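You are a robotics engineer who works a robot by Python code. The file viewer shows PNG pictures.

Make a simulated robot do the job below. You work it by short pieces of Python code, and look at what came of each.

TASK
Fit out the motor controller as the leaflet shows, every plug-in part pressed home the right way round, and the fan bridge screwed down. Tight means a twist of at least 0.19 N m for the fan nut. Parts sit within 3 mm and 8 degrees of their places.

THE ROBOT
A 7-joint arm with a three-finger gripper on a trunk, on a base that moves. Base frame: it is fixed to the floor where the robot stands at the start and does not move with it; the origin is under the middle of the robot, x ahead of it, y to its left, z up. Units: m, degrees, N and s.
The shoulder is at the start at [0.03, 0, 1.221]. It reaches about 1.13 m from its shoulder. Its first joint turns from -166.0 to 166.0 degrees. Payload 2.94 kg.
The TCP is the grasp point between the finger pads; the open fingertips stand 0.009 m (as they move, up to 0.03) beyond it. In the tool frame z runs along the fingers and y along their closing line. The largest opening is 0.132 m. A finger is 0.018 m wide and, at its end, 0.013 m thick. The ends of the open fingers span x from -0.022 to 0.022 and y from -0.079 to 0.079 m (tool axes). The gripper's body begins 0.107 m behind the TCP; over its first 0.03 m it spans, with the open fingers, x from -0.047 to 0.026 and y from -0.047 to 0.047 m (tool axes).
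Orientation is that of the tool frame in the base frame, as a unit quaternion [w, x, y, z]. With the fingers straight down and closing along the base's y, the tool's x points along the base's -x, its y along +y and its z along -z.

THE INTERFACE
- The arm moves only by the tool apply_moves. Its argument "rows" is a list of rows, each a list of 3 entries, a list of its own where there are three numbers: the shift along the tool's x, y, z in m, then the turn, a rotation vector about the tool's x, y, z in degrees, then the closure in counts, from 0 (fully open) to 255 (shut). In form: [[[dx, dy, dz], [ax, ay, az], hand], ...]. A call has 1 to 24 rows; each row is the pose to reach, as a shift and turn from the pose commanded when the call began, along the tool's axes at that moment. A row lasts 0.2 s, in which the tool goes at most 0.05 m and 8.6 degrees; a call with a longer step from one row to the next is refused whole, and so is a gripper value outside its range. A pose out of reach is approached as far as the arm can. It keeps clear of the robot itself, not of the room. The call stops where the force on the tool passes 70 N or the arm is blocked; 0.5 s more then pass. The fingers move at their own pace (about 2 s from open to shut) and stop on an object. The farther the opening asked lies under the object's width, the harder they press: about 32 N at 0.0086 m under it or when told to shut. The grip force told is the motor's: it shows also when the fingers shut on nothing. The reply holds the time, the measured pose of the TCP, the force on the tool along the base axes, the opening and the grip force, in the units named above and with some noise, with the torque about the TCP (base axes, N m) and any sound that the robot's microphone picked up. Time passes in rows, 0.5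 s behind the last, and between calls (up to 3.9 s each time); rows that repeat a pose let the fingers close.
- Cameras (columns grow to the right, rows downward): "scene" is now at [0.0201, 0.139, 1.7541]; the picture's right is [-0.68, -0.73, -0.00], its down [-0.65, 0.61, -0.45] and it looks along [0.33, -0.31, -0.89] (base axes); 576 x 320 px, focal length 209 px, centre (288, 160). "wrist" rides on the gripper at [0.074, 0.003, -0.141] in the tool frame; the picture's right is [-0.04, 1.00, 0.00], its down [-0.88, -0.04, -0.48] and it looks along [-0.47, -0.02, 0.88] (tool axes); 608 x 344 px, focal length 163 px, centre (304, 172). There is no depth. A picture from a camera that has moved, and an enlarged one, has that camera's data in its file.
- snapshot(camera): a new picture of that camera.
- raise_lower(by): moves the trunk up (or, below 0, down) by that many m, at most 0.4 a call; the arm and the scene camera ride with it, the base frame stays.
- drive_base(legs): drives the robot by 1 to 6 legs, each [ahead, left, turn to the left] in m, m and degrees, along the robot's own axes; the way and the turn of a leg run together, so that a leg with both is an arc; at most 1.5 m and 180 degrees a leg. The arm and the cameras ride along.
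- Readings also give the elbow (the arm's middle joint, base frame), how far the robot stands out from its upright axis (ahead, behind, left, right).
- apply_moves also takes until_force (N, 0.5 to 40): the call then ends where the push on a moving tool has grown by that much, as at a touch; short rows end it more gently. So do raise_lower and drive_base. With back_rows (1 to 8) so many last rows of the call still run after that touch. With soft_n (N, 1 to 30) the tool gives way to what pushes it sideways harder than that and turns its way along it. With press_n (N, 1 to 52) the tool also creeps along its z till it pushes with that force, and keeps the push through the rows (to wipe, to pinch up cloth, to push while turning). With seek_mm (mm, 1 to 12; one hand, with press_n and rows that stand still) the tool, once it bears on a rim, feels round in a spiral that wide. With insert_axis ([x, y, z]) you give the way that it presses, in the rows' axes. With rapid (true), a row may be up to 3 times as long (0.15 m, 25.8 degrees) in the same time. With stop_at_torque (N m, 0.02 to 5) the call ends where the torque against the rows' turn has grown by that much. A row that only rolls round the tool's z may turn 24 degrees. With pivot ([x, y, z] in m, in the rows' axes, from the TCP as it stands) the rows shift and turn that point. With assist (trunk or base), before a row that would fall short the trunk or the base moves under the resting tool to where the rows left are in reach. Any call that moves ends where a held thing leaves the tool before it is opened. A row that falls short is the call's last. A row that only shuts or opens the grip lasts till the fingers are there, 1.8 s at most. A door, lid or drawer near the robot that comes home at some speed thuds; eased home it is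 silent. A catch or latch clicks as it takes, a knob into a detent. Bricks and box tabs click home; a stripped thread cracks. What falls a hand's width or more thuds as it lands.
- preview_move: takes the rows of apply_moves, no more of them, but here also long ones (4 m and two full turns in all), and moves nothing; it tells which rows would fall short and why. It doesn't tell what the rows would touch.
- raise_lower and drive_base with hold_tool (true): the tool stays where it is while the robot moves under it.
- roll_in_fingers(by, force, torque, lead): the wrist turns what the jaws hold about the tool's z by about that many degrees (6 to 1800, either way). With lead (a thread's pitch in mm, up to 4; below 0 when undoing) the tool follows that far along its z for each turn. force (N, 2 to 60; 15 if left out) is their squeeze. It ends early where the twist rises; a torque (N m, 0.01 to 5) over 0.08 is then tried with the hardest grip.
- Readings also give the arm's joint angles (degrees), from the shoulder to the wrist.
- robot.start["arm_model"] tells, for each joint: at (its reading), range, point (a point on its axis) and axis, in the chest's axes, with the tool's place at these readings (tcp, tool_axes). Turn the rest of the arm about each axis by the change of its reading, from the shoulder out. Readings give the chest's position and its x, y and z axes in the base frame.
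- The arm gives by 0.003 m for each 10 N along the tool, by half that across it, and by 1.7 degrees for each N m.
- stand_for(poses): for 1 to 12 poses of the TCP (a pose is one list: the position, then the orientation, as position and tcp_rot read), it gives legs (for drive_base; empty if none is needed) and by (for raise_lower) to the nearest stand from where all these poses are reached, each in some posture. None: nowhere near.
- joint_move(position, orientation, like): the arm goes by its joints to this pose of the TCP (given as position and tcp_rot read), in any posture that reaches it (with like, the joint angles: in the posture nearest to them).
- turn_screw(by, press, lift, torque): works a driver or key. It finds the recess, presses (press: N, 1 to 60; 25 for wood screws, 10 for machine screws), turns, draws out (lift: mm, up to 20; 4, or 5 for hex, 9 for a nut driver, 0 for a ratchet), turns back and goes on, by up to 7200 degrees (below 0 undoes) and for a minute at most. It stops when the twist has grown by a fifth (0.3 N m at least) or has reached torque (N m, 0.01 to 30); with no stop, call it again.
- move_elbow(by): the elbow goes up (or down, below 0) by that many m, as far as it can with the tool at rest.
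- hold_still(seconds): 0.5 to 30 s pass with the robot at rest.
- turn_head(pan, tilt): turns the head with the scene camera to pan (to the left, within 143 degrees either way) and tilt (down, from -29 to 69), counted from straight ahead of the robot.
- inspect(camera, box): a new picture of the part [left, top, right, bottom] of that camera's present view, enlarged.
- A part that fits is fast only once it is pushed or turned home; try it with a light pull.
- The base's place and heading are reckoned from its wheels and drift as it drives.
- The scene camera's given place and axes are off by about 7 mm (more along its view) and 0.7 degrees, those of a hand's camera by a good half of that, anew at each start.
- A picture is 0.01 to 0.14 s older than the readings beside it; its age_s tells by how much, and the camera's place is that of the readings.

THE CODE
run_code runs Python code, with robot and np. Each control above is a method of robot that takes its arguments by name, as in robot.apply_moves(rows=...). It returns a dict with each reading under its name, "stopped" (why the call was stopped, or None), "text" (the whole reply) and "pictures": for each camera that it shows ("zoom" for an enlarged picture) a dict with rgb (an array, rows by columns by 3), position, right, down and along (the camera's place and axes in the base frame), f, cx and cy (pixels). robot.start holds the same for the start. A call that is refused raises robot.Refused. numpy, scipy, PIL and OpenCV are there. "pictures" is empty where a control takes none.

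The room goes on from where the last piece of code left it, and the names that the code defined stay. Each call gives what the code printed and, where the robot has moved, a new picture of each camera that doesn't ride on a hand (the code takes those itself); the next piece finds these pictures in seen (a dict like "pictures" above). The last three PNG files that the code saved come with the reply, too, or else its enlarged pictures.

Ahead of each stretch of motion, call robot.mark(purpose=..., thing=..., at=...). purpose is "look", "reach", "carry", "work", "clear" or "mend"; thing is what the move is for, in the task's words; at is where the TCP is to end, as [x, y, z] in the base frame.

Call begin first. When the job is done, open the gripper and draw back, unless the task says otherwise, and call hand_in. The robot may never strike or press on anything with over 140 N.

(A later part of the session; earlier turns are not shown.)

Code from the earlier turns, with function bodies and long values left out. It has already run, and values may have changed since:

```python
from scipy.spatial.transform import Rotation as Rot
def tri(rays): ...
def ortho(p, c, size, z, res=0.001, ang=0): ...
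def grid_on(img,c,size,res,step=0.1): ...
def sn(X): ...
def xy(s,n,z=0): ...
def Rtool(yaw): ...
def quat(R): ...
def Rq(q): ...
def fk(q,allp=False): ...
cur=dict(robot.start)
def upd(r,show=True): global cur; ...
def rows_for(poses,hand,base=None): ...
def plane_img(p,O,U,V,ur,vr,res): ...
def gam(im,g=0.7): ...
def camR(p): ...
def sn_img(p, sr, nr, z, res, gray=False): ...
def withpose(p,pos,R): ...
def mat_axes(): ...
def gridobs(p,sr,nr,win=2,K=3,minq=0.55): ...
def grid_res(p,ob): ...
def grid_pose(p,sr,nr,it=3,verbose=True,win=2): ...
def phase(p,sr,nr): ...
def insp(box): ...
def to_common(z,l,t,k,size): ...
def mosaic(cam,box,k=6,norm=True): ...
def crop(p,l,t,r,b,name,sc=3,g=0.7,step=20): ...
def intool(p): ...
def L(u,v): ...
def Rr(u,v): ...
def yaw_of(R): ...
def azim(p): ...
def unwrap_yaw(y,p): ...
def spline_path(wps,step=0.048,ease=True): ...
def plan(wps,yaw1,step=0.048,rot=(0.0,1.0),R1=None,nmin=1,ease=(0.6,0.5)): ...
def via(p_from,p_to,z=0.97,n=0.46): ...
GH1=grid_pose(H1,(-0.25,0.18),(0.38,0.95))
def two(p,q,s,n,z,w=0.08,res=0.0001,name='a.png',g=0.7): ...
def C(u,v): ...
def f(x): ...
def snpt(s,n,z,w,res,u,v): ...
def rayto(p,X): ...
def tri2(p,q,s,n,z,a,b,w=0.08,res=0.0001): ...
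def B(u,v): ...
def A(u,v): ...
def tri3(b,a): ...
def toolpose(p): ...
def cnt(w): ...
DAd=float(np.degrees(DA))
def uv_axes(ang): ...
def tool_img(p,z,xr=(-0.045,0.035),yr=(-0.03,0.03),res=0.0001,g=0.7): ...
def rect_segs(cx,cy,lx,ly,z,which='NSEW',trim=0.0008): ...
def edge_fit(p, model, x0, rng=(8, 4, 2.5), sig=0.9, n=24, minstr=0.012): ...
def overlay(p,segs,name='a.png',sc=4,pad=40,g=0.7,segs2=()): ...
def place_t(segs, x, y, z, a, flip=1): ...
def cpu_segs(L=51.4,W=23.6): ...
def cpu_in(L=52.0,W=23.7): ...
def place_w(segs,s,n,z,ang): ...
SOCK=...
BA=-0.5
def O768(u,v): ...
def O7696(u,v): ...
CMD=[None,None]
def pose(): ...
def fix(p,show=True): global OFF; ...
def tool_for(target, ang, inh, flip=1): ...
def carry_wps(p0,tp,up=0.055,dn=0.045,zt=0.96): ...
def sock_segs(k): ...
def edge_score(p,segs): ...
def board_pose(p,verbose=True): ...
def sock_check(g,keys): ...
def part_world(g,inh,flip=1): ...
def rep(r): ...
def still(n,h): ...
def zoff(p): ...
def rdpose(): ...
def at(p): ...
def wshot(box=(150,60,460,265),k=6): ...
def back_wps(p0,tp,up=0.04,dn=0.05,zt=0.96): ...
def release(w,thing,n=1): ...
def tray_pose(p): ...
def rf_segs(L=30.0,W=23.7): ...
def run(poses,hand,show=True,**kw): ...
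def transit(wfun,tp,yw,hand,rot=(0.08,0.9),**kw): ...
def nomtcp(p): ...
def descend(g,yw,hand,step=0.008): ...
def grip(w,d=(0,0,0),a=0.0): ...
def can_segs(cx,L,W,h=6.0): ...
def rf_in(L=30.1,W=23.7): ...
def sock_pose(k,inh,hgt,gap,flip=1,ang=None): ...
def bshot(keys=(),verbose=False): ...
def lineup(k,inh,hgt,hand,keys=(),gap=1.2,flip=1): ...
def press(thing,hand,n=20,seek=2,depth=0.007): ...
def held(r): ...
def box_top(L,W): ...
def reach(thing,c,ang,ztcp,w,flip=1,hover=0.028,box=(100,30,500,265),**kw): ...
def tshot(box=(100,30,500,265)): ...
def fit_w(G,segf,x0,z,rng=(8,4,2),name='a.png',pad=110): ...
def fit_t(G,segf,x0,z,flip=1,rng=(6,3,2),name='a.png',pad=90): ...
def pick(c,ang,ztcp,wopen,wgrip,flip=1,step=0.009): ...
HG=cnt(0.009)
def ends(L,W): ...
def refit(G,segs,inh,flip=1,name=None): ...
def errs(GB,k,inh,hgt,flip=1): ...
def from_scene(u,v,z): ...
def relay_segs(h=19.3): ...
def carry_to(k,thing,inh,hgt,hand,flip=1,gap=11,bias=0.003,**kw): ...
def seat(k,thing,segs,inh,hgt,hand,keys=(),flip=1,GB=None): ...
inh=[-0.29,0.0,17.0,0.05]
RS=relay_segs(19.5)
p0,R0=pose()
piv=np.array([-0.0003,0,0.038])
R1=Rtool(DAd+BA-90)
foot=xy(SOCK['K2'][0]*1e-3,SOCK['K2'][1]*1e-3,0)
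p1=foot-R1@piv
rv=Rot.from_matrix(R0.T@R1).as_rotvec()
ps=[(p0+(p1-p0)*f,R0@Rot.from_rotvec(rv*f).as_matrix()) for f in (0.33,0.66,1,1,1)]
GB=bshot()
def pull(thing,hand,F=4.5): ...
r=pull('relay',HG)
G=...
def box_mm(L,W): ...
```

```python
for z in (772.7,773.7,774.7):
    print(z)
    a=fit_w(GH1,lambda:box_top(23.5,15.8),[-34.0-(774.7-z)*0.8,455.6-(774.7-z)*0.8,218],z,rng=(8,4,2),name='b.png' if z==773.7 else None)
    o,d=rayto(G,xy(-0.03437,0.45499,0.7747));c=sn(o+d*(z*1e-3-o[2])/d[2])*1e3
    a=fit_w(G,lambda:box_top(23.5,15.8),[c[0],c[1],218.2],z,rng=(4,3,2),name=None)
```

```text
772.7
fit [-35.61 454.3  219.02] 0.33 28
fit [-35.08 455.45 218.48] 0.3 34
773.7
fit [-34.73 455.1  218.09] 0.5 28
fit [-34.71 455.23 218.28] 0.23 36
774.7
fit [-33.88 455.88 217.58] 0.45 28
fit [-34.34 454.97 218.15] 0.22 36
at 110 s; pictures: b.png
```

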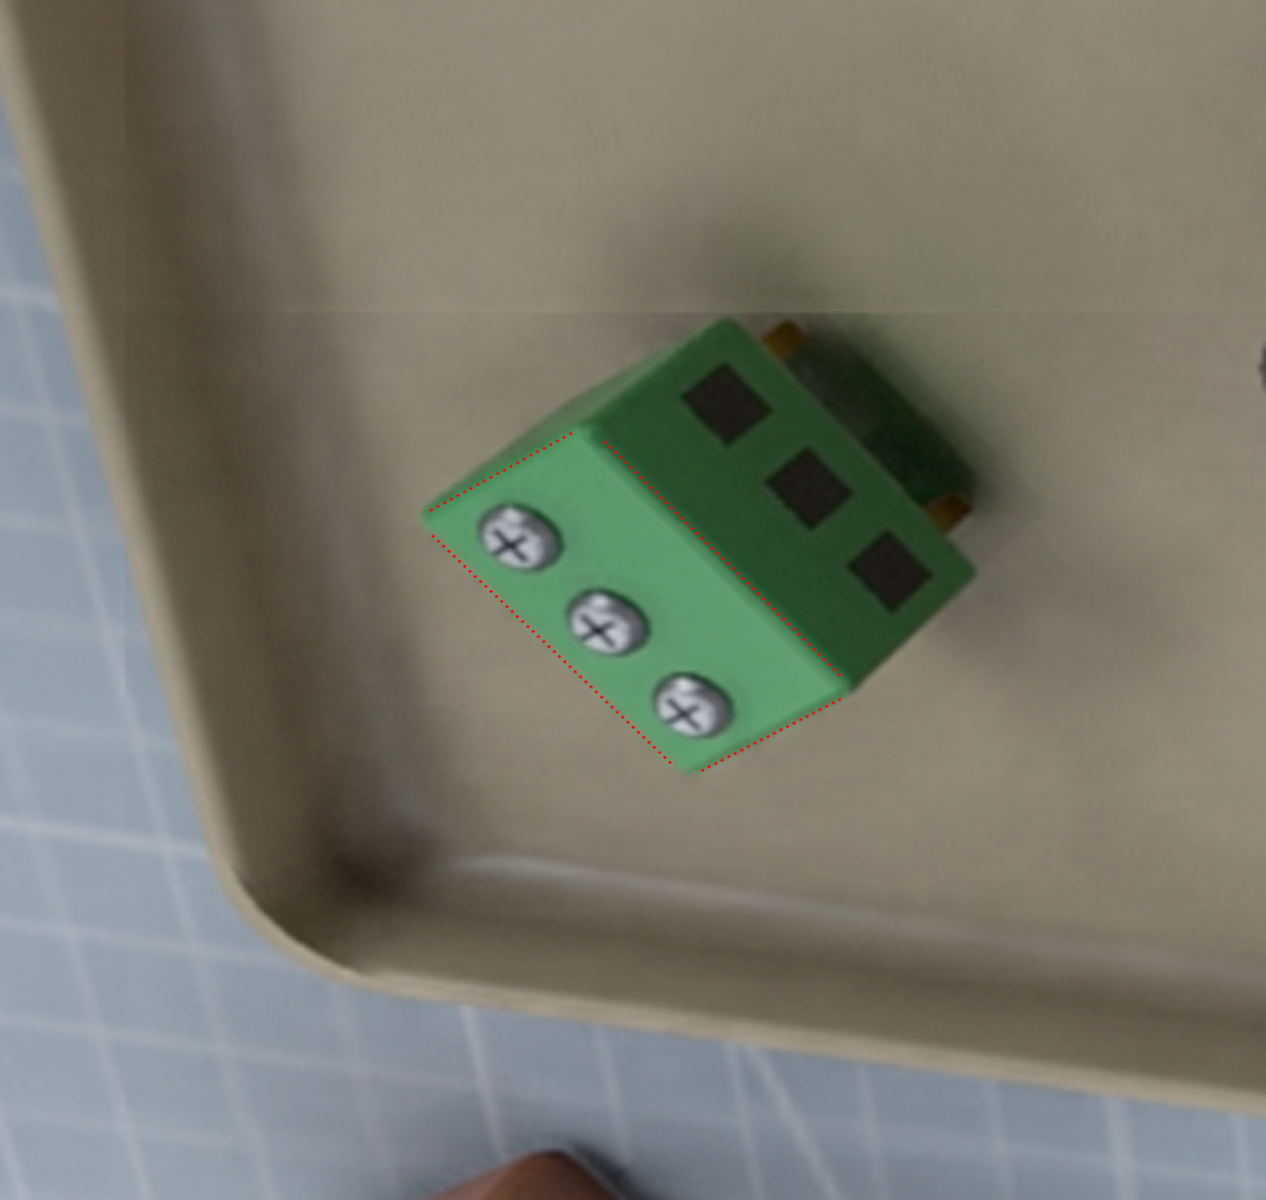

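```python
HG=cnt(0.008)
G=pick((-34.7,455.2),218.3,794.7,0.025,0.008,flip=-1)
zt=sn(toolpose(G)[0])[2]*1e3-773.8;print(zt)
def term_segs(flip,h=15.0,W=15.8):
    far,near=('E','W') if flip==1 else ('W','E')
    return rect_segs(0,0,0.0235,W*1e-3,0,'NS'+far,trim=0.0015)+rect_segs(0,0,0.0235,W*1e-3,-h*1e-3,near,trim=0.0015)
x=fit_t(G,lambda h:term_segs(-1,h),[0,0,0,15.0],zt,flip=-1)
```

```text
t 112.0 pos [ 0.4091 -0.1951  0.7947] sn [-0.0332  0.452 ] F [-0.2, -0.6, 3.4] M [-0.02, 0.0, -0.01] w 0.0162 gf 26.0 stop None
  >> mean force: [0.32, 0.24, 0.48]
n 344 mad 0.099 dpos mm [-0.1522  1.6688  0.2549] drot(cam) deg [-0.0623  0.0346 -0.0361] sd [0.1262 0.1963 0.2554]
fix: tcp sn [-33.94 454.3  794.72] yaw -51.82 tilt [-0.23 -0.12] was off by [ 0.76 -0.9   0.02] OFF [-0.8  2.3  0. ]
20.921002522521803
in tool [ 0.19 -0.12  0.44 11.01] 0.32 37
at 112 s; pictures: scene, a.png
```

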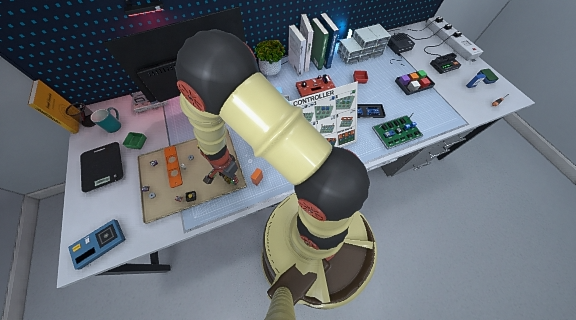

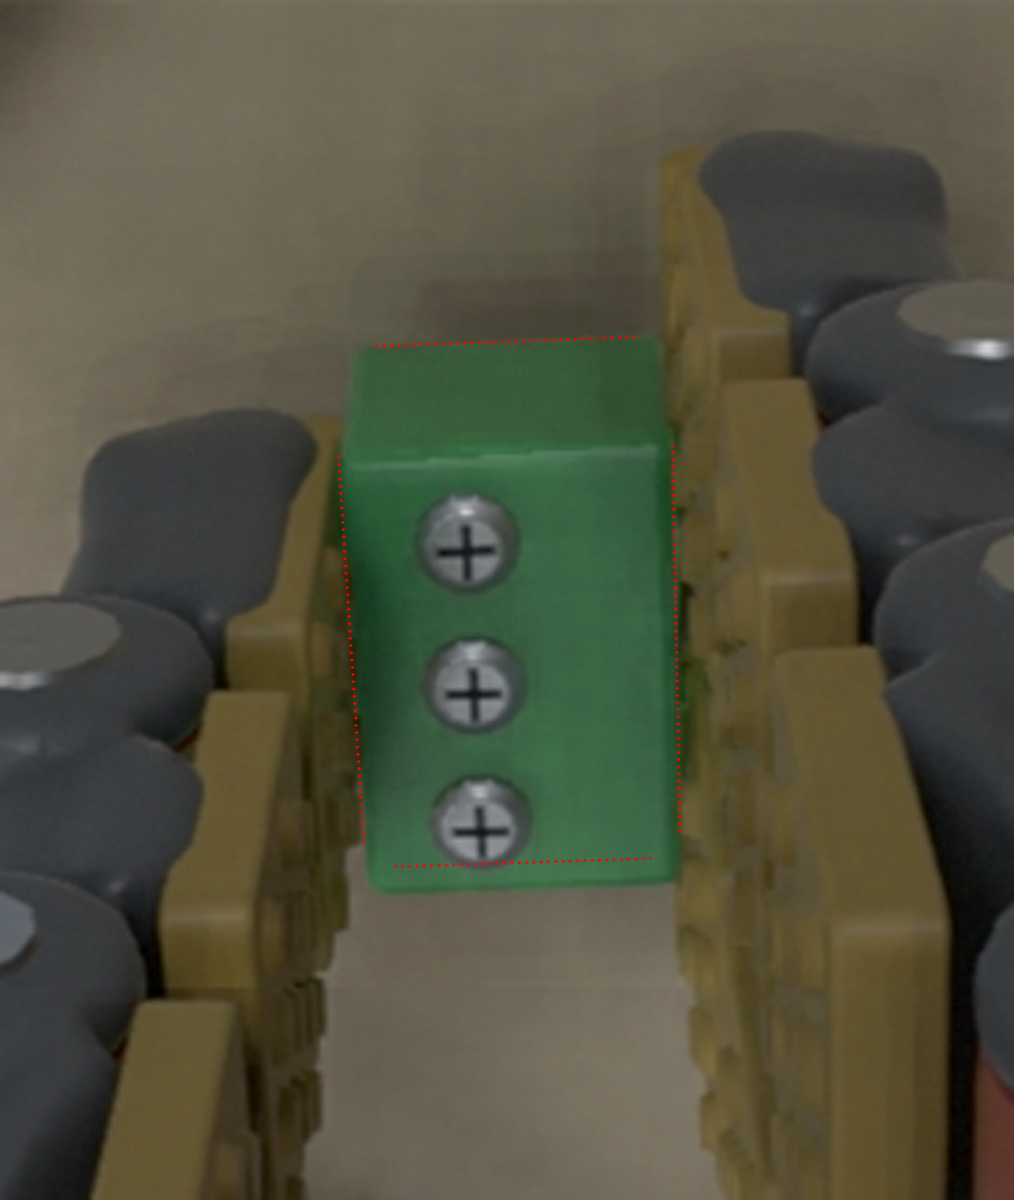

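```python
x=fit_t(G,lambda h:term_segs(-1,h),[-1.3,-0.1,0.3,15.0],zt,flip=-1,rng=(4,3,2),name='c.png')
inh=[x[0],x[1],zt,x[2]];TS=term_segs(-1,x[3])
def push(thing,hand,gap,F=17,depth=6.6):
    p0,R=pose();tot=(gap+depth+F*0.3+2.5)*1e-3;n=int(np.ceil(tot/0.0017))
    robot.mark(purpose='work',thing=thing,at=at(p0-[0,0,(gap+depth)*1e-3]))
    return run([(p0-[0,0,tot*(k+1)/n],R) for k in range(n)],hand,until_force=F)
def seat(k,thing,segs,inh,hgt,hand,keys=(),flip=1,GB=None):
    x=refit(GB,segs,inh,flip)
    if np.hypot(x[0]-inh[0],x[1]-inh[1])>0.6: print('part moved in hand');refit(GB,segs,inh,flip,'a.png');return None
    GB,err=lineup(k,inh,hgt,hand,keys,flip=flip)
    overlay(GB,sock_segs(k),'b.png',pad=120)
    if np.hypot(err[0],err[1])>1.2: return None
    r=push(thing,hand,err[2]);GB=bshot();errs(GB,k,inh,hgt,flip)
    refit(GB,segs,inh,flip,'a.png');return r
if abs(x[3]-15)<1.5:
    GB=carry_to('IN','terminal block',inh,21.5,HG,flip=-1,bias=0.001)
    r=seat('IN','terminal block',TS,inh,21.5,HG,['F10','F5'],flip=-1,GB=GB)
```

```text
in tool [-1.37 -0.11  0.18 15.35] 0.22 40
t 117.7 pos [ 0.0066 -1.0052  0.8272] sn [-0.9341  0.3713] F [0.2, -0.2, -0.3] M [-0.02, -0.02, -0.02] w 0.0162 gf 26.2 stop None
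fix: tcp sn [-934.76  370.75  826.43] yaw 89.71 tilt [-0.02  0.02] was off by [-1.9   1.27  2.61] OFF [-0.6 -0.5 -0.8]
in hand now [-1.59  0.03  0.76] 0.5 39
t 119.2 pos [ 0.004  -1.0049  0.8141] sn [-0.9348  0.3688] F [-0.1, -2.9, 0.0] M [-0.13, 0.0, 0.01] w 0.0162 gf 25.9 stop None
fix: tcp sn [-934.86  368.42  814.25] yaw 89.72 tilt [-0.29  0.11] was off by [ 0.   -0.06  0.23] OFF [-0.1 -0.3  0.2]
[('F10', [-0.07, 0.2], 0.22), ('F5', [-0.05, -0.05], 0.24)]
err s,n,gap,ang [-0.1  -0.02  1.42  0.04]
t 122.1 pos [ 0.0055 -1.0052  0.807 ] sn [-0.9345  0.3703] F [-1.9, -0.6, 3.5] M [0.03, -0.02, 0.0] w 0.0162 gf 26.2 stop stopped in row 10: the force on the tool changed by as much as was asked; the commanded pose now lies on the row's line, as far along as the tool got
  >> heard: snap | stopped in row 10: the force on the tool changed by as much as was asked; the commanded pose now lies on the row's line, as far along as the tool got
fix: tcp sn [-935.14  368.4   807.13] yaw 89.72 tilt [ 0.03 -0.02] was off by [-0.11  0.02 -0.07] OFF [-0.6 -1.9  0.1]
err s,n,gap,ang [-0.26 -0.09 -5.69  0.04]
in hand now [-1.52 -0.    0.56] 0.31 39
at 122 s; pictures: scene, c.png, b.png, a.png
```

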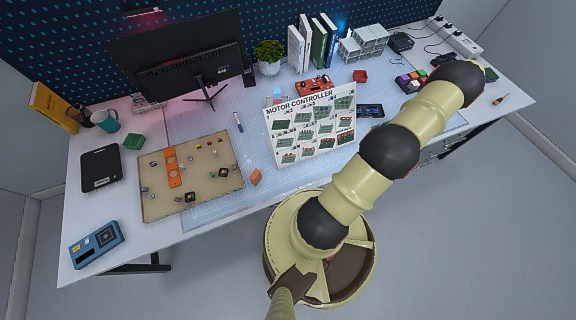

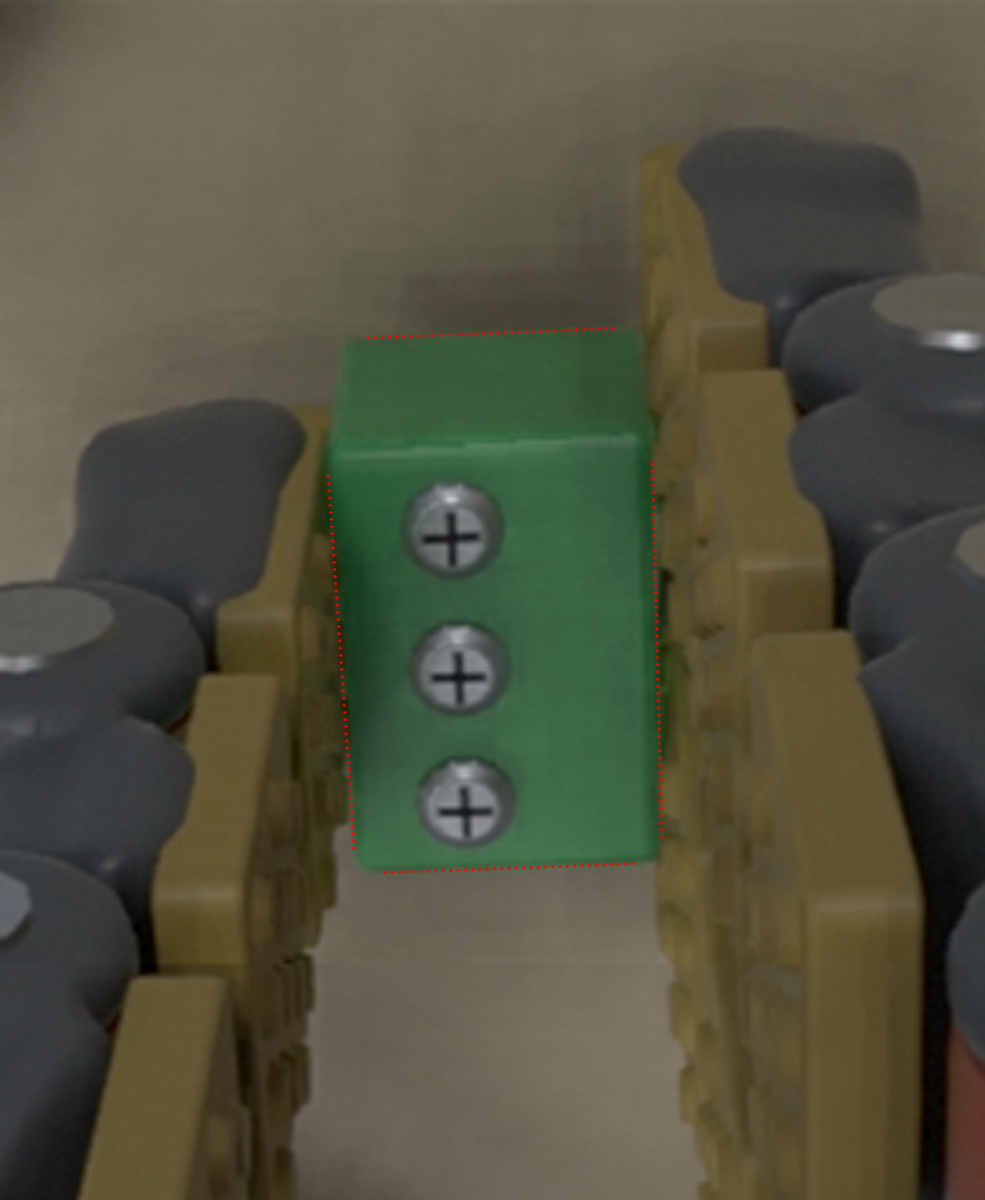

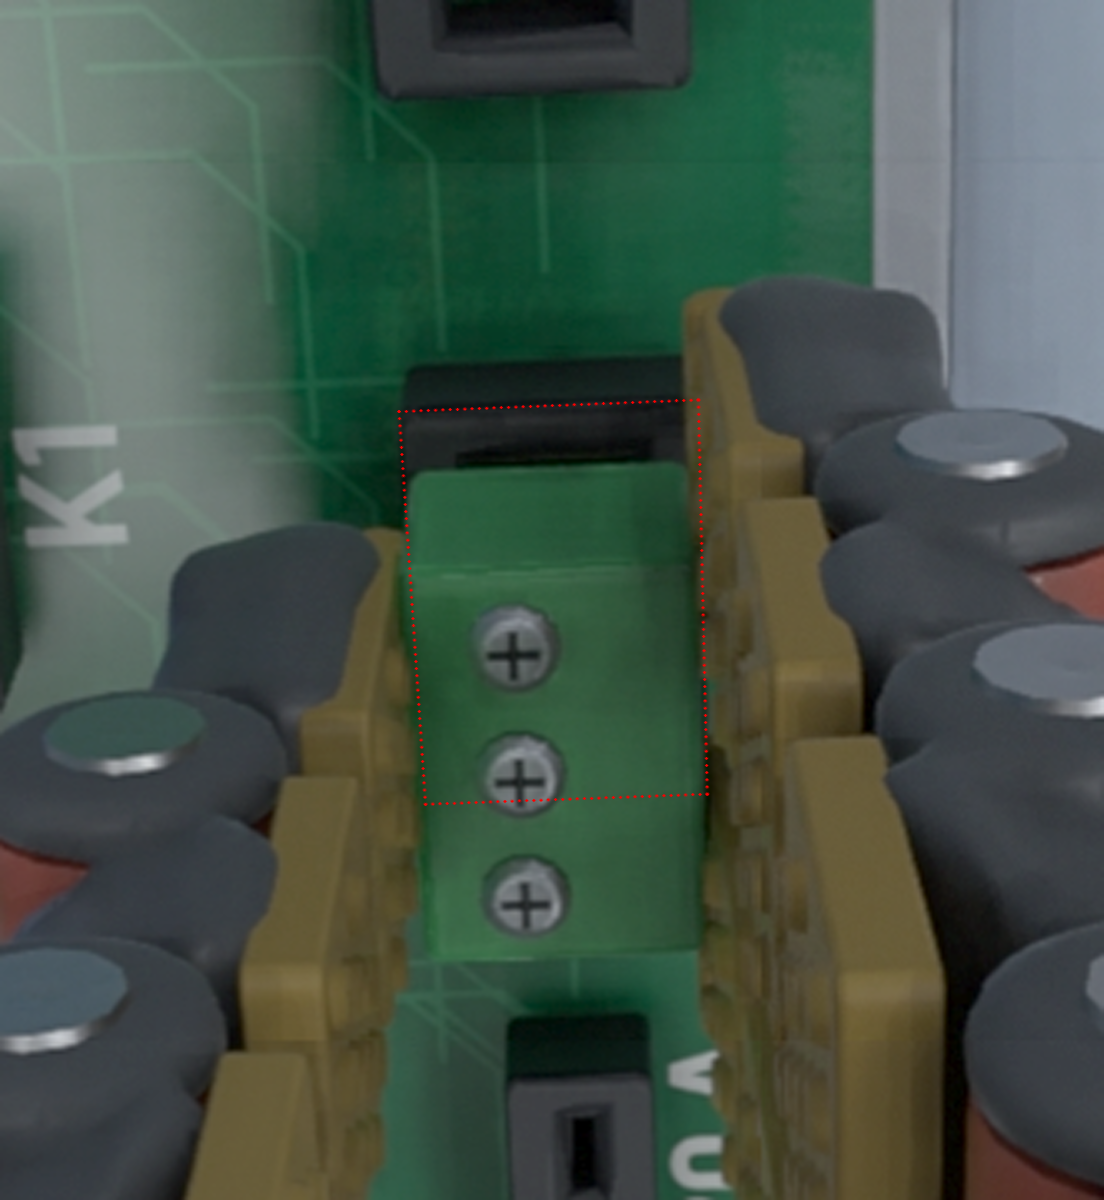

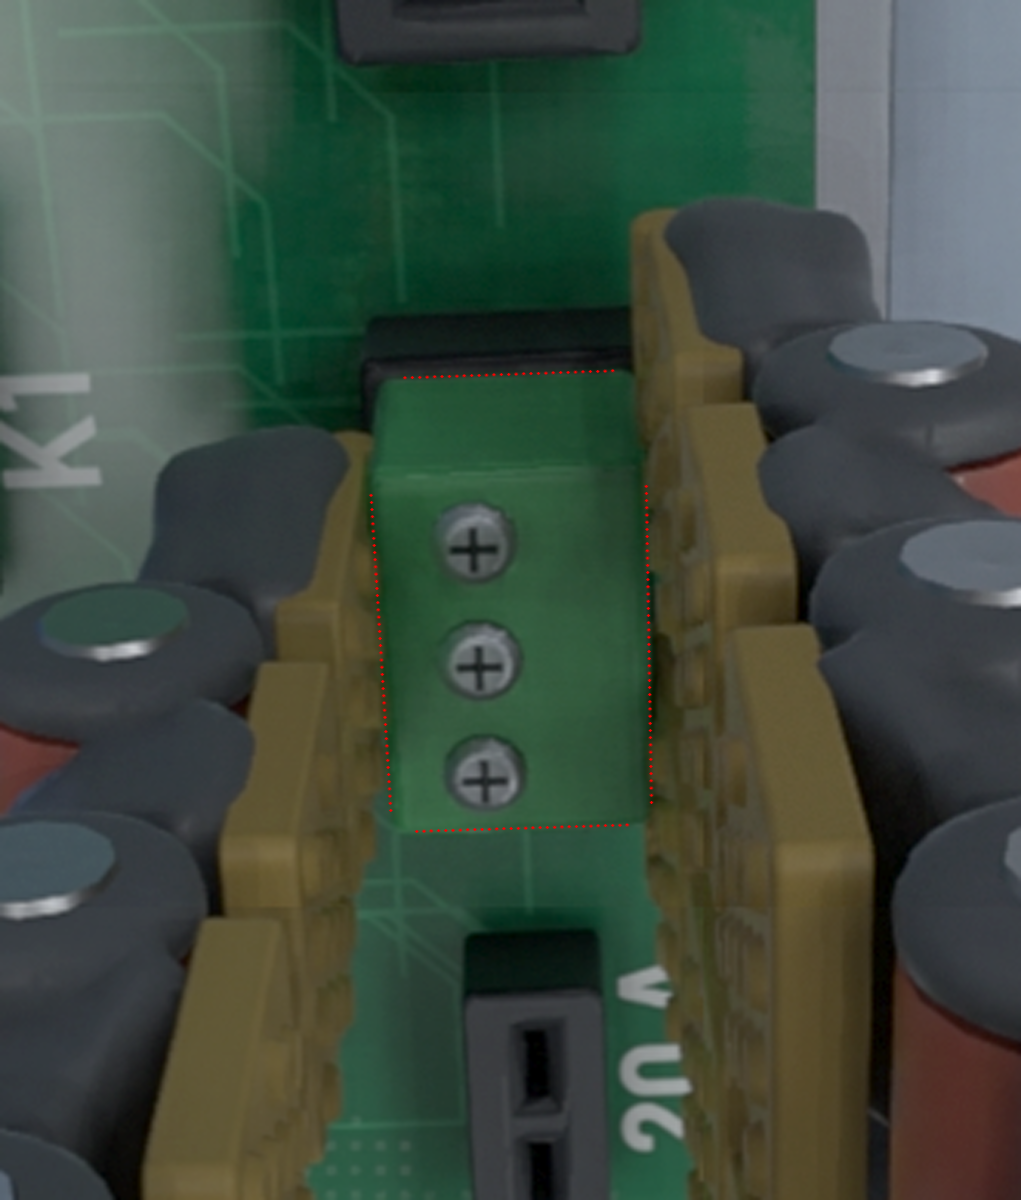

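```python
def finish(thing,w):
    r=pull(thing,HG)
    if not held(r): print('NOT HELD');return False
    CMD[0]=rdpose()[0]+[0,0,0.0012]
    release(w,thing);return True
if finish('terminal block',0.024):
    G=reach('terminal block',(44.4,524.0),106.4,796.0,0.0235,flip=1)
    x=fit_w(G,lambda:term_segs(1,15.3),[44.4,524.0,106.4],773.8,rng=(7,4,2))
```

```text
t 122.7 pos [ 0.0056 -1.005   0.8071] sn [-0.9343  0.3703] F [-2.1, -4.7, -4.6] M [-0.16, 0.04, -0.01] w 0.0162 gf 25.9 stop None
t 124.5 pos [ 0.0052 -1.0053  0.8072] sn [-0.9347  0.37  ] F [0.0, 0.1, -0.1] M [-0.02, -0.02, 0.03] w 0.024 gf 0.1 stop None
  >> mean force: [-0.09, -1.16, -0.05]
t 127.7 pos [ 0.2812 -0.5614  0.9593] sn [-0.4209  0.4659] F [0.5, 0.7, -0.3] M [0.03, 0.02, 0.01] w 0.024 gf 0.1 stop None
t 130.5 pos [ 0.4979 -0.1406  0.8245] sn [0.0499 0.515 ] F [-0.4, -0.1, -0.2] M [-0.02, 0.0, -0.02] w 0.024 gf 0.2 stop None
n 799 mad 0.077 dpos mm [0.8821 0.5555 0.7645] drot(cam) deg [-0.0371  0.1577 -0.0864] sd [0.0948 0.1027 0.0904]
fix: tcp sn [ 49.01 519.   824.87] yaw 16.52 tilt [-0.26  0.01] was off by [ 4.61 -1.   -1.13] OFF [-0.9  4.   0.4]
fit [ 44.28 524.15 107.34] 0.21 36
at 130 s; pictures: scene, a.png
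```

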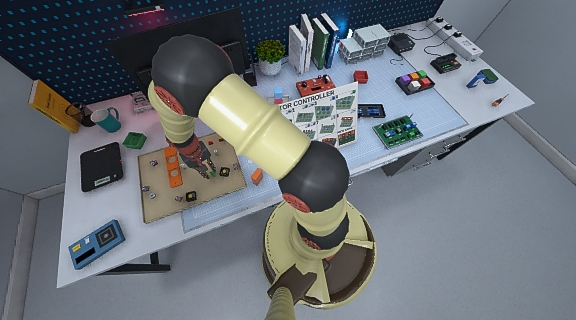

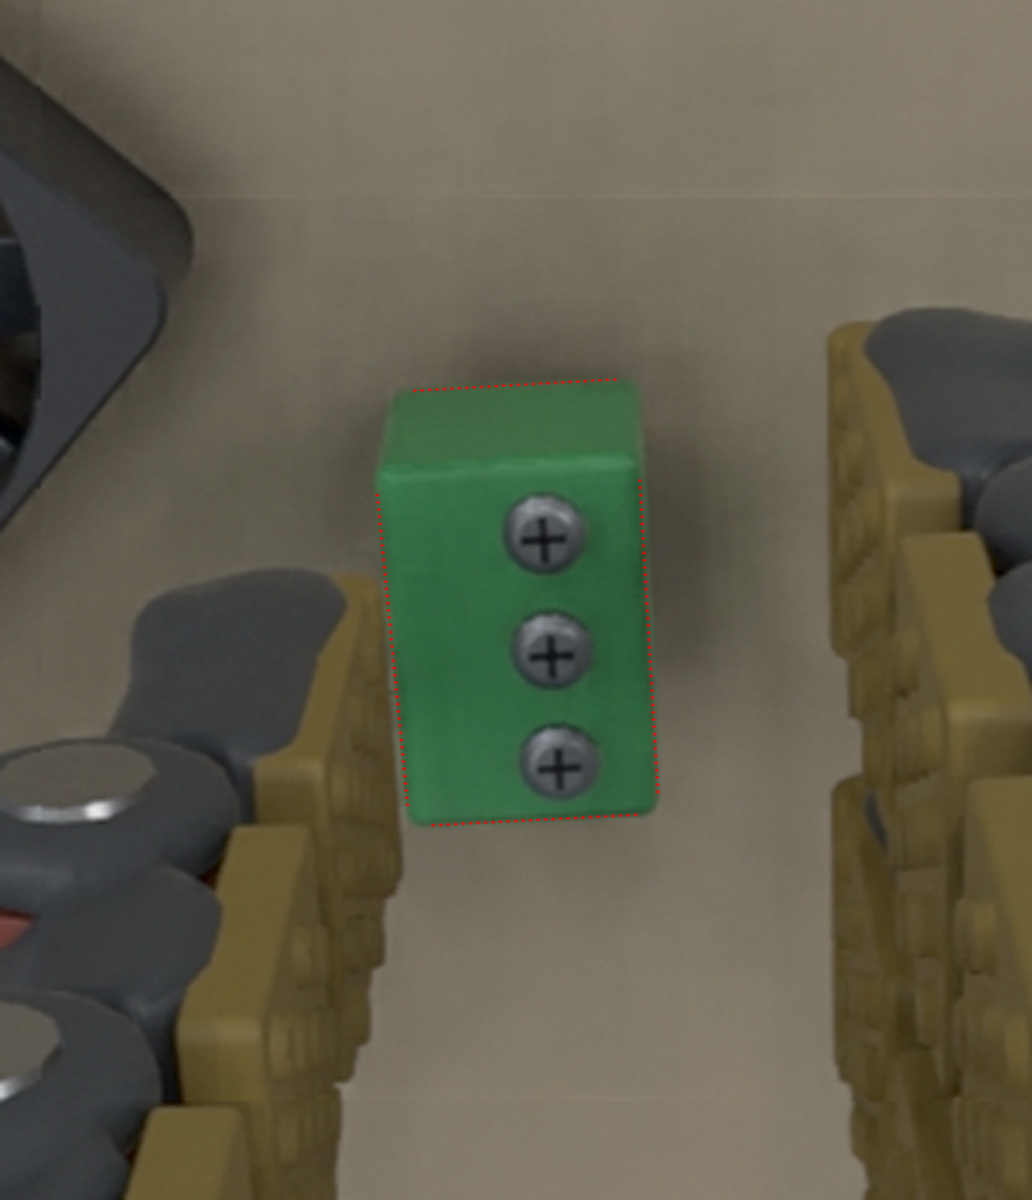

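```python
def inhand(G,xw,ztop,segs,flip=1,name='c.png'):
    pt,Rt=toolpose(G);q=Rt.T@(xy(xw[0]*1e-3,xw[1]*1e-3,ztop*1e-3)-pt)*1e3
    x=fit_t(G,lambda:segs,[q[0],0,0],q[2],flip=flip,rng=(4,3,2),name=name);print('predicted',np.round(q,2));return [x[0],x[1],q[2],x[2]],abs(x[0]-q[0])<0.7
xw=x.copy();TS=term_segs(1,15.3)
G=pick(xw[:2],xw[2],796.0,0.0235,0.008)
inh,ok=inhand(G,xw,773.8,TS)
if ok:
    GB=carry_to('OUT','terminal block',inh,21.5,HG,bias=0.0)
    r=seat('OUT','terminal block',TS,inh,21.5,HG,['J3','J4'],GB=GB)
```

```text
t 133.7 pos [ 0.5002 -0.15    0.7958] sn [0.0419 0.5205] F [0.2, 0.0, 0.5] M [-0.03, -0.02, 0.01] w 0.016 gf 26.2 stop None
  >> mean force: [-0.08, -0.12, 0.01]
n 558 mad 0.076 dpos mm [-0.4022  1.4094  0.6723] drot(cam) deg [-0.0642  0.1566 -0.0593] sd [0.1304 0.1352 0.1202]
fix: tcp sn [ 41.4  523.99 796.19] yaw 17.30 tilt [-0.02 -0.04] was off by [-2.88 -0.17  0.19] OFF [-0.5  3.5  0.4]
in tool [-0.88 -0.04  0.35] 0.49 40
predicted [-1.03  2.71 22.39]
t 137.4 pos [ 0.2615 -0.5949  0.9613] sn [-0.4593  0.4597] F [0.2, 0.5, 0.4] M [-0.04, 0.01, 0.0] w 0.016 gf 26.0 stop None
t 141.2 pos [-0.007  -1.0438  0.828 ] sn [-0.975   0.3726] F [-0.3, 0.1, -0.6] M [0.02, 0.01, 0.06] w 0.016 gf 26.6 stop None
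fix: tcp sn [-975.63  369.84  828.17] yaw -90.04 tilt [-0.11  0.06] was off by [-1.11  1.59  2.88] OFF [-0.6 -2.8  0.2]
in hand now [-0.79 -0.05  0.29] 0.47 38
t 142.2 pos [-0.0098 -1.044   0.8155] sn [-0.9762  0.3701] F [0.4, 1.3, 0.3] M [0.05, -0.02, 0.03] w 0.016 gf 26.6 stop None
fix: tcp sn [-977.03  368.53  814.82] yaw -90.02 tilt [0.04 0.07] was off by [-0.51  0.28 -0.67] OFF [-0.8 -1.6 -0.7]
[('J3', [0.12, 0.24], 0.32), ('J4', [-0.12, 0.22], 0.3)]
err s,n,gap,ang [-0.5   0.31  0.53  0.13]
t 144.2 pos [-0.0092 -1.046   0.8077] sn [-0.9779  0.3714] F [3.0, 6.0, 14.7] M [0.24, -0.06, -0.04] w 0.016 gf 26.5 stop None
  >> heard: snap
fix: tcp sn [-977.09  368.35  807.47] yaw -90.01 tilt [0.1  0.12] was off by [-0.06 -0.18  7.38] OFF [ 0.8 -3.  -0.2]
err s,n,gap,ang [-0.53  0.15 -6.82  0.13]
in hand now [-0.93 -0.11  0.5 ] 0.49 40
at 144 s; pictures: scene, c.png, b.png, a.png
```

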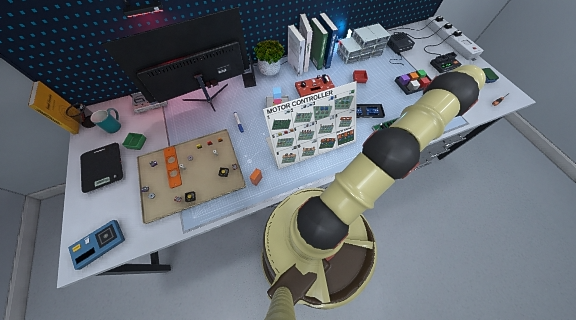

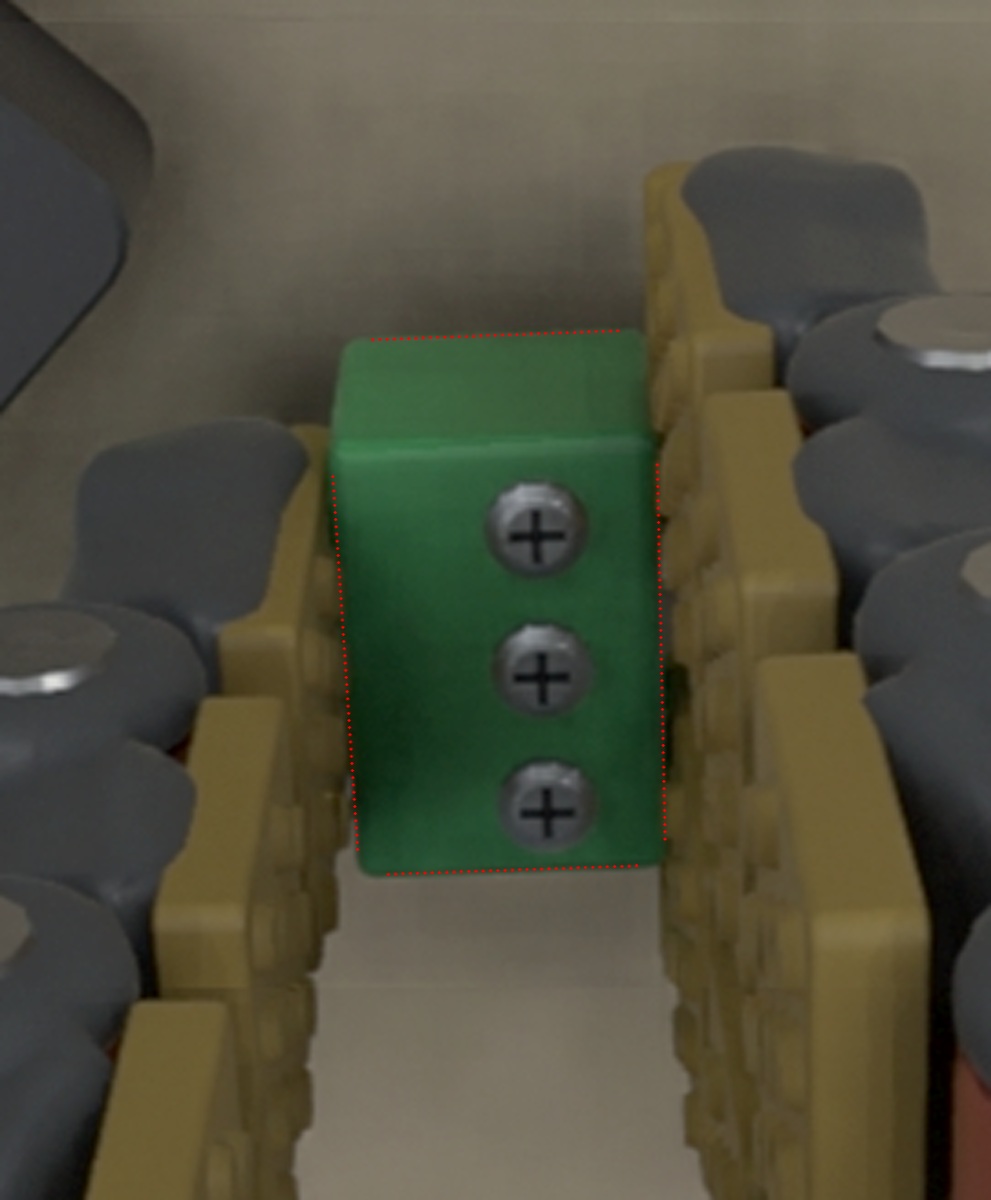

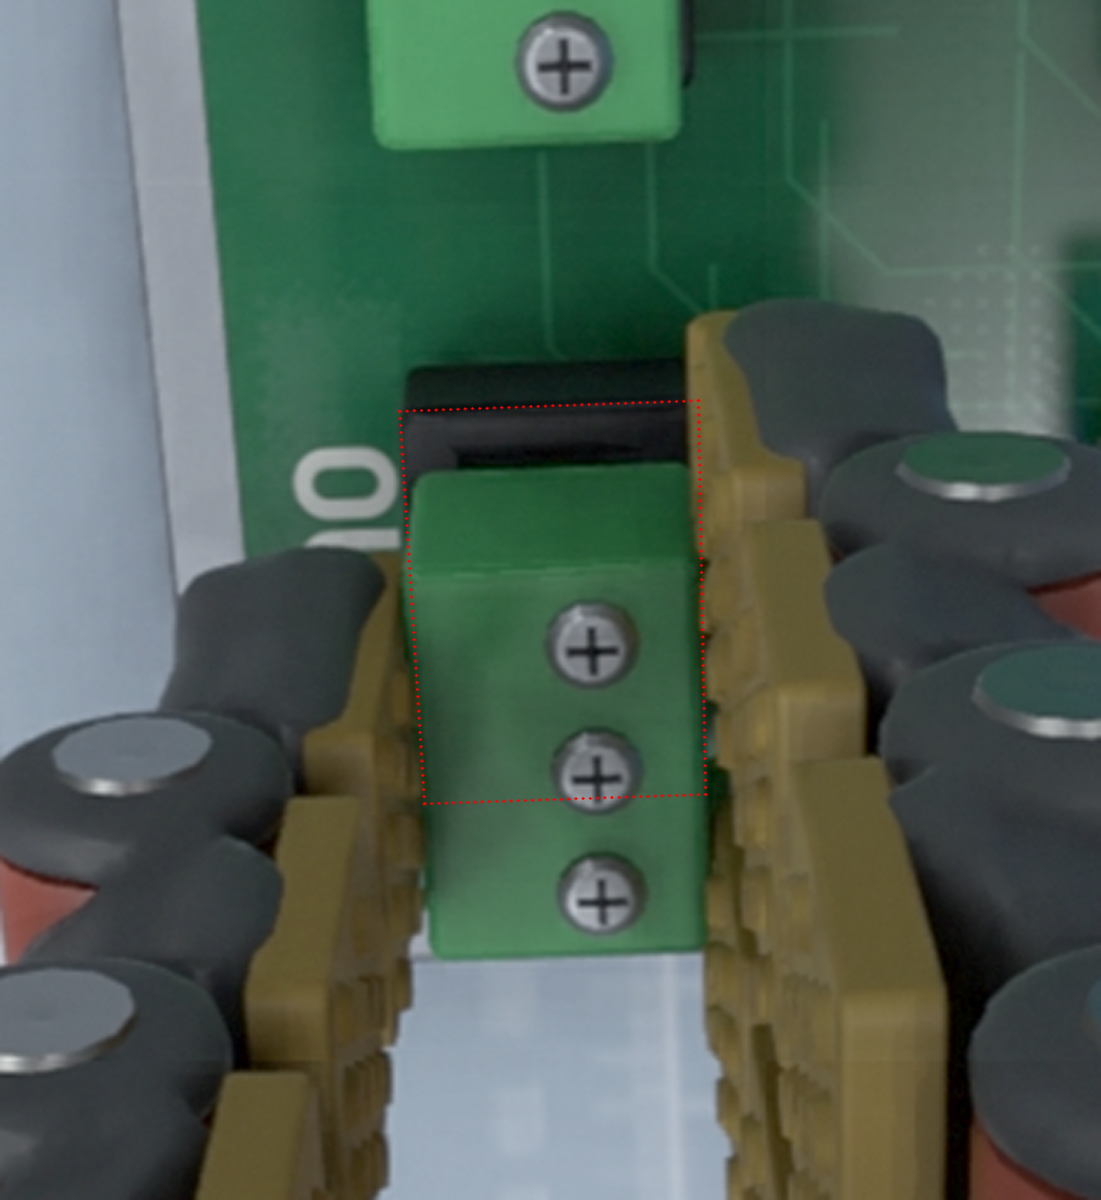

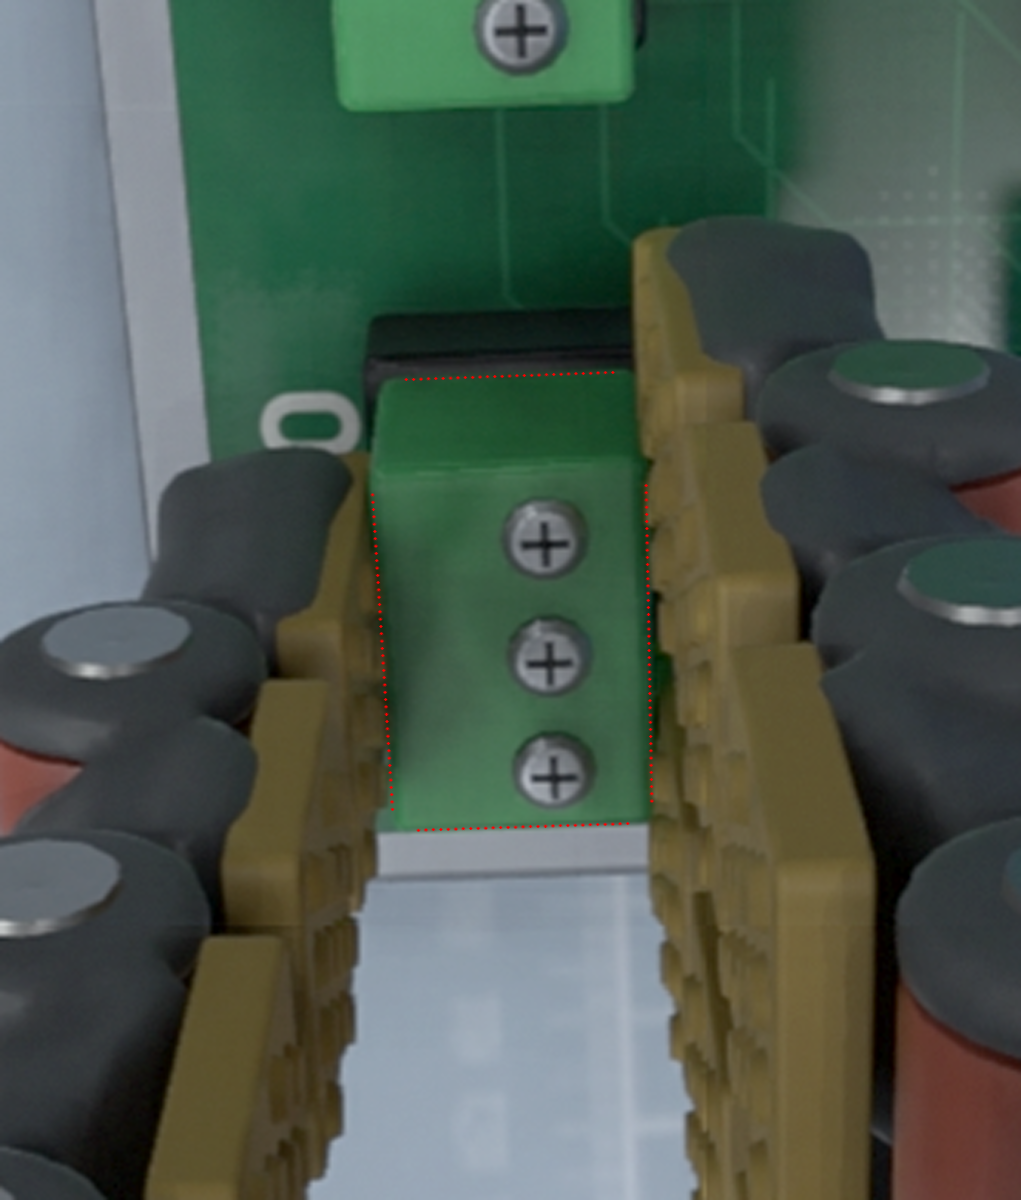

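```python
def plan(wps,yaw1,step=0.048,rot=(0.0,1.0),R1=None,nmin=1,ease=(0.6,0.5)):
    p0,R0=pose();D,L=spline_path([p0]+list(wps));T=L[-1]
    y0=unwrap_yaw(yaw_of(R0),p0);y1=unwrap_yaw(yaw1,D[-1])
    E0=Rot.from_matrix(Rtool(y0).T@R0).as_rotvec();E1=np.zeros(3) if R1 is None else Rot.from_matrix(Rtool(y1).T@R1).as_rotvec()
    n=max(nmin,1)
    while True:
        w=np.ones(n)
        if n>=4: w[0]=ease[0];w[-1]=ease[1]
        if n>=12 and step>0.03: w[-3:]=[0.8,0.45,0.15]
        fr=np.cumsum(w)/w.sum();g=np.clip((fr-rot[0])/(rot[1]-rot[0]),0,1)
        if T*w.max()/w.sum()<=step and abs(y1-y0)*np.diff(np.r_[0,g]).max()<=8.3: break
        n+=1
    return [(np.array([np.interp(f_*T,L,D[:,k]) for k in range(3)]),Rtool(y0+(y1-y0)*g_)@Rot.from_rotvec(E0+(E1-E0)*f_).as_matrix()) for f_,g_ in zip(fr,g)]
def pull(thing,hand,F=4.5,give=None):
    for k in range(2):
        d=float(np.clip((cur['contact_force'][2]+F)*0.0004,0.001,0.009)) if (give is None or k) else give+0.0019
        p0,R=pose();robot.mark(purpose='work',thing=thing,at=at(p0+[0,0,0.001]))
        z0=cur['position'][2]
        r=run([(p0+[0,0,d/2],R)]+[(p0+[0,0,d],R)]*2,hand)
        if held(r) or r['position'][2]-z0>0.0017: break
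    return r
def finish(thing,w,give=None):
    r=pull(thing,HG,give=give)
    if not held(r): print('NOT HELD');return False
    CMD[0]=rdpose()[0]+[0,0,0.0012]
    release(w,thing);return True
FZ={'F5':from_scene(1347,295,773.5),'F10':from_scene(1183,295,773.5),'F20':from_scene(1018,295,773.5)};print(FZ)
if finish('terminal block',0.023,give=0.0074):
    G=reach('5 A fuse',FZ['F5'],0,795.7,0.016,hover=0.024)
    x=fit_w(G,box_top,[*FZ['F5'],0,19,5],773.5,rng=(7,4,2))
```

```text
{'F5': array([-32.287 , 697.0338]), 'F10': array([ 19.5104, 697.0338]), 'F20': array([ 71.6236, 697.0338])}
t 144.9 pos [-0.0092 -1.046   0.8077] sn [-0.9779  0.3714] F [2.9, 2.4, -0.2] M [0.06, -0.02, 0.03] w 0.016 gf 26.5 stop None
t 145.6 pos [-0.0093 -1.0459  0.8078] sn [-0.9778  0.3713] F [2.5, -2.0, -5.3] M [-0.09, -0.07, 0.04] w 0.016 gf 27.1 stop None
t 147.4 pos [-0.01   -1.044   0.8071] sn [-0.9763  0.3699] F [-0.2, 0.6, 0.5] M [0.01, 0.02, 0.0] w 0.0235 gf 0.0 stop None
  >> mean force: [-0.06, -0.11, -0.61]
t 150.8 pos [ 0.2723 -0.5353  0.9599] sn [-0.3998  0.4481] F [0.1, -0.3, 0.5] M [0.0, 0.0, -0.02] w 0.0159 gf 0.1 stop None
t 154.6 pos [ 0.6309 -0.2755  0.8214] sn [-0.0275  0.6879] F [-0.1, 0.2, -0.1] M [0.01, -0.02, 0.01] w 0.0159 gf 0.0 stop None
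n 1001 mad 0.075 dpos mm [-1.1378  0.5486  0.6061] drot(cam) deg [-0.1004  0.205   0.0076] sd [0.0621 0.0521 0.0586]
fix: tcp sn [-30.36 690.39 820.68] yaw -90.05 tilt [-0.2   0.11] was off by [ 1.92 -2.65 -1.02] OFF [-2.9  2.5 -0.7]
fit [-32.71 696.52   0.68  18.16   4.86] 0.09 22
at 155 s; pictures: scene, a.png
```

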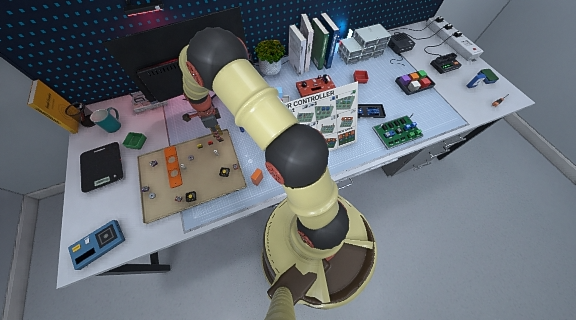

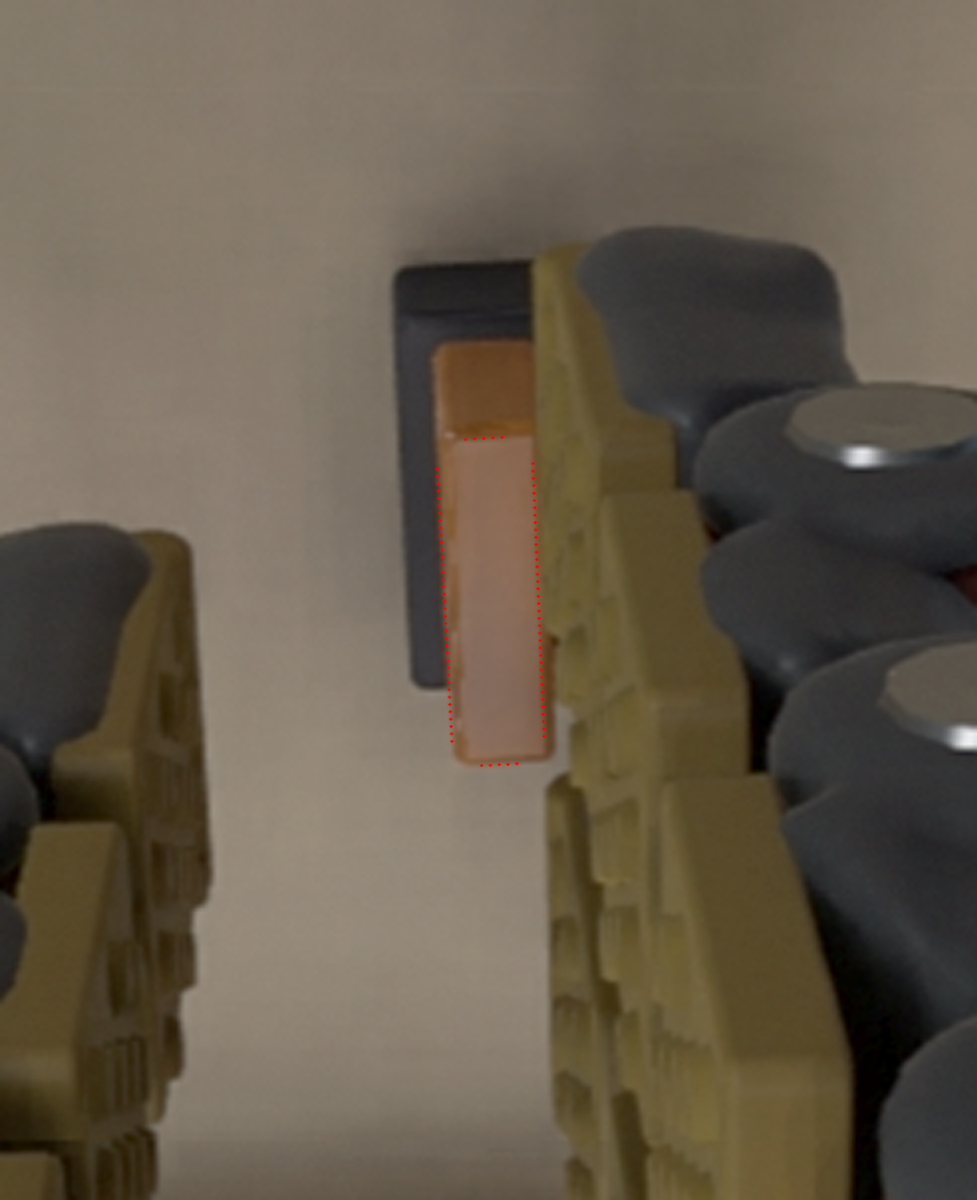

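```python
def fuse_segs(L=18.6,W=5.3,h=11.6): return rect_segs(0,0,L*1e-3,W*1e-3,0,'NSE',trim=0.001)+rect_segs(0,0,L*1e-3,W*1e-3,-h*1e-3,'W',trim=0.001)
g=xy(-0.03245,0.6968,0.7957)
descend(g,DAd+0.2-90,cnt(0.016),step=0.008)
G=tshot();zt=sn(toolpose(G)[0])[2]*1e3-773.5
q=toolpose(G)[1].T@(xy(-0.03245,0.6968,0.7735)-toolpose(G)[0])*1e3;print(q)
x=fit_t(G,lambda W,h:fuse_segs(18.6,W,h),[q[0],q[1],0,5.3,11.6],zt,rng=(5,3,2))
```

```text
t 155.8 pos [ 0.6366 -0.2798  0.7965] sn [-0.0294  0.6948] F [0.7, -0.1, -0.1] M [0.02, 0.02, 0.02] w 0.0159 gf 0.1 stop None
n 942 mad 0.076 dpos mm [-0.5187  0.9384 -0.3626] drot(cam) deg [-0.1015  0.0706 -0.0509] sd [0.0562 0.049  0.0572]
fix: tcp sn [-31.82 696.23 796.16] yaw -89.56 tilt [-0.26  0.06] was off by [ 0.63 -0.57  0.46] OFF [-2.4  1.5 -0.3]
[-0.5344  0.5358 22.6635]
in tool [-0.59  0.63  0.45  5.62 14.07] 0.16 26
at 156 s; pictures: scene, a.png
```

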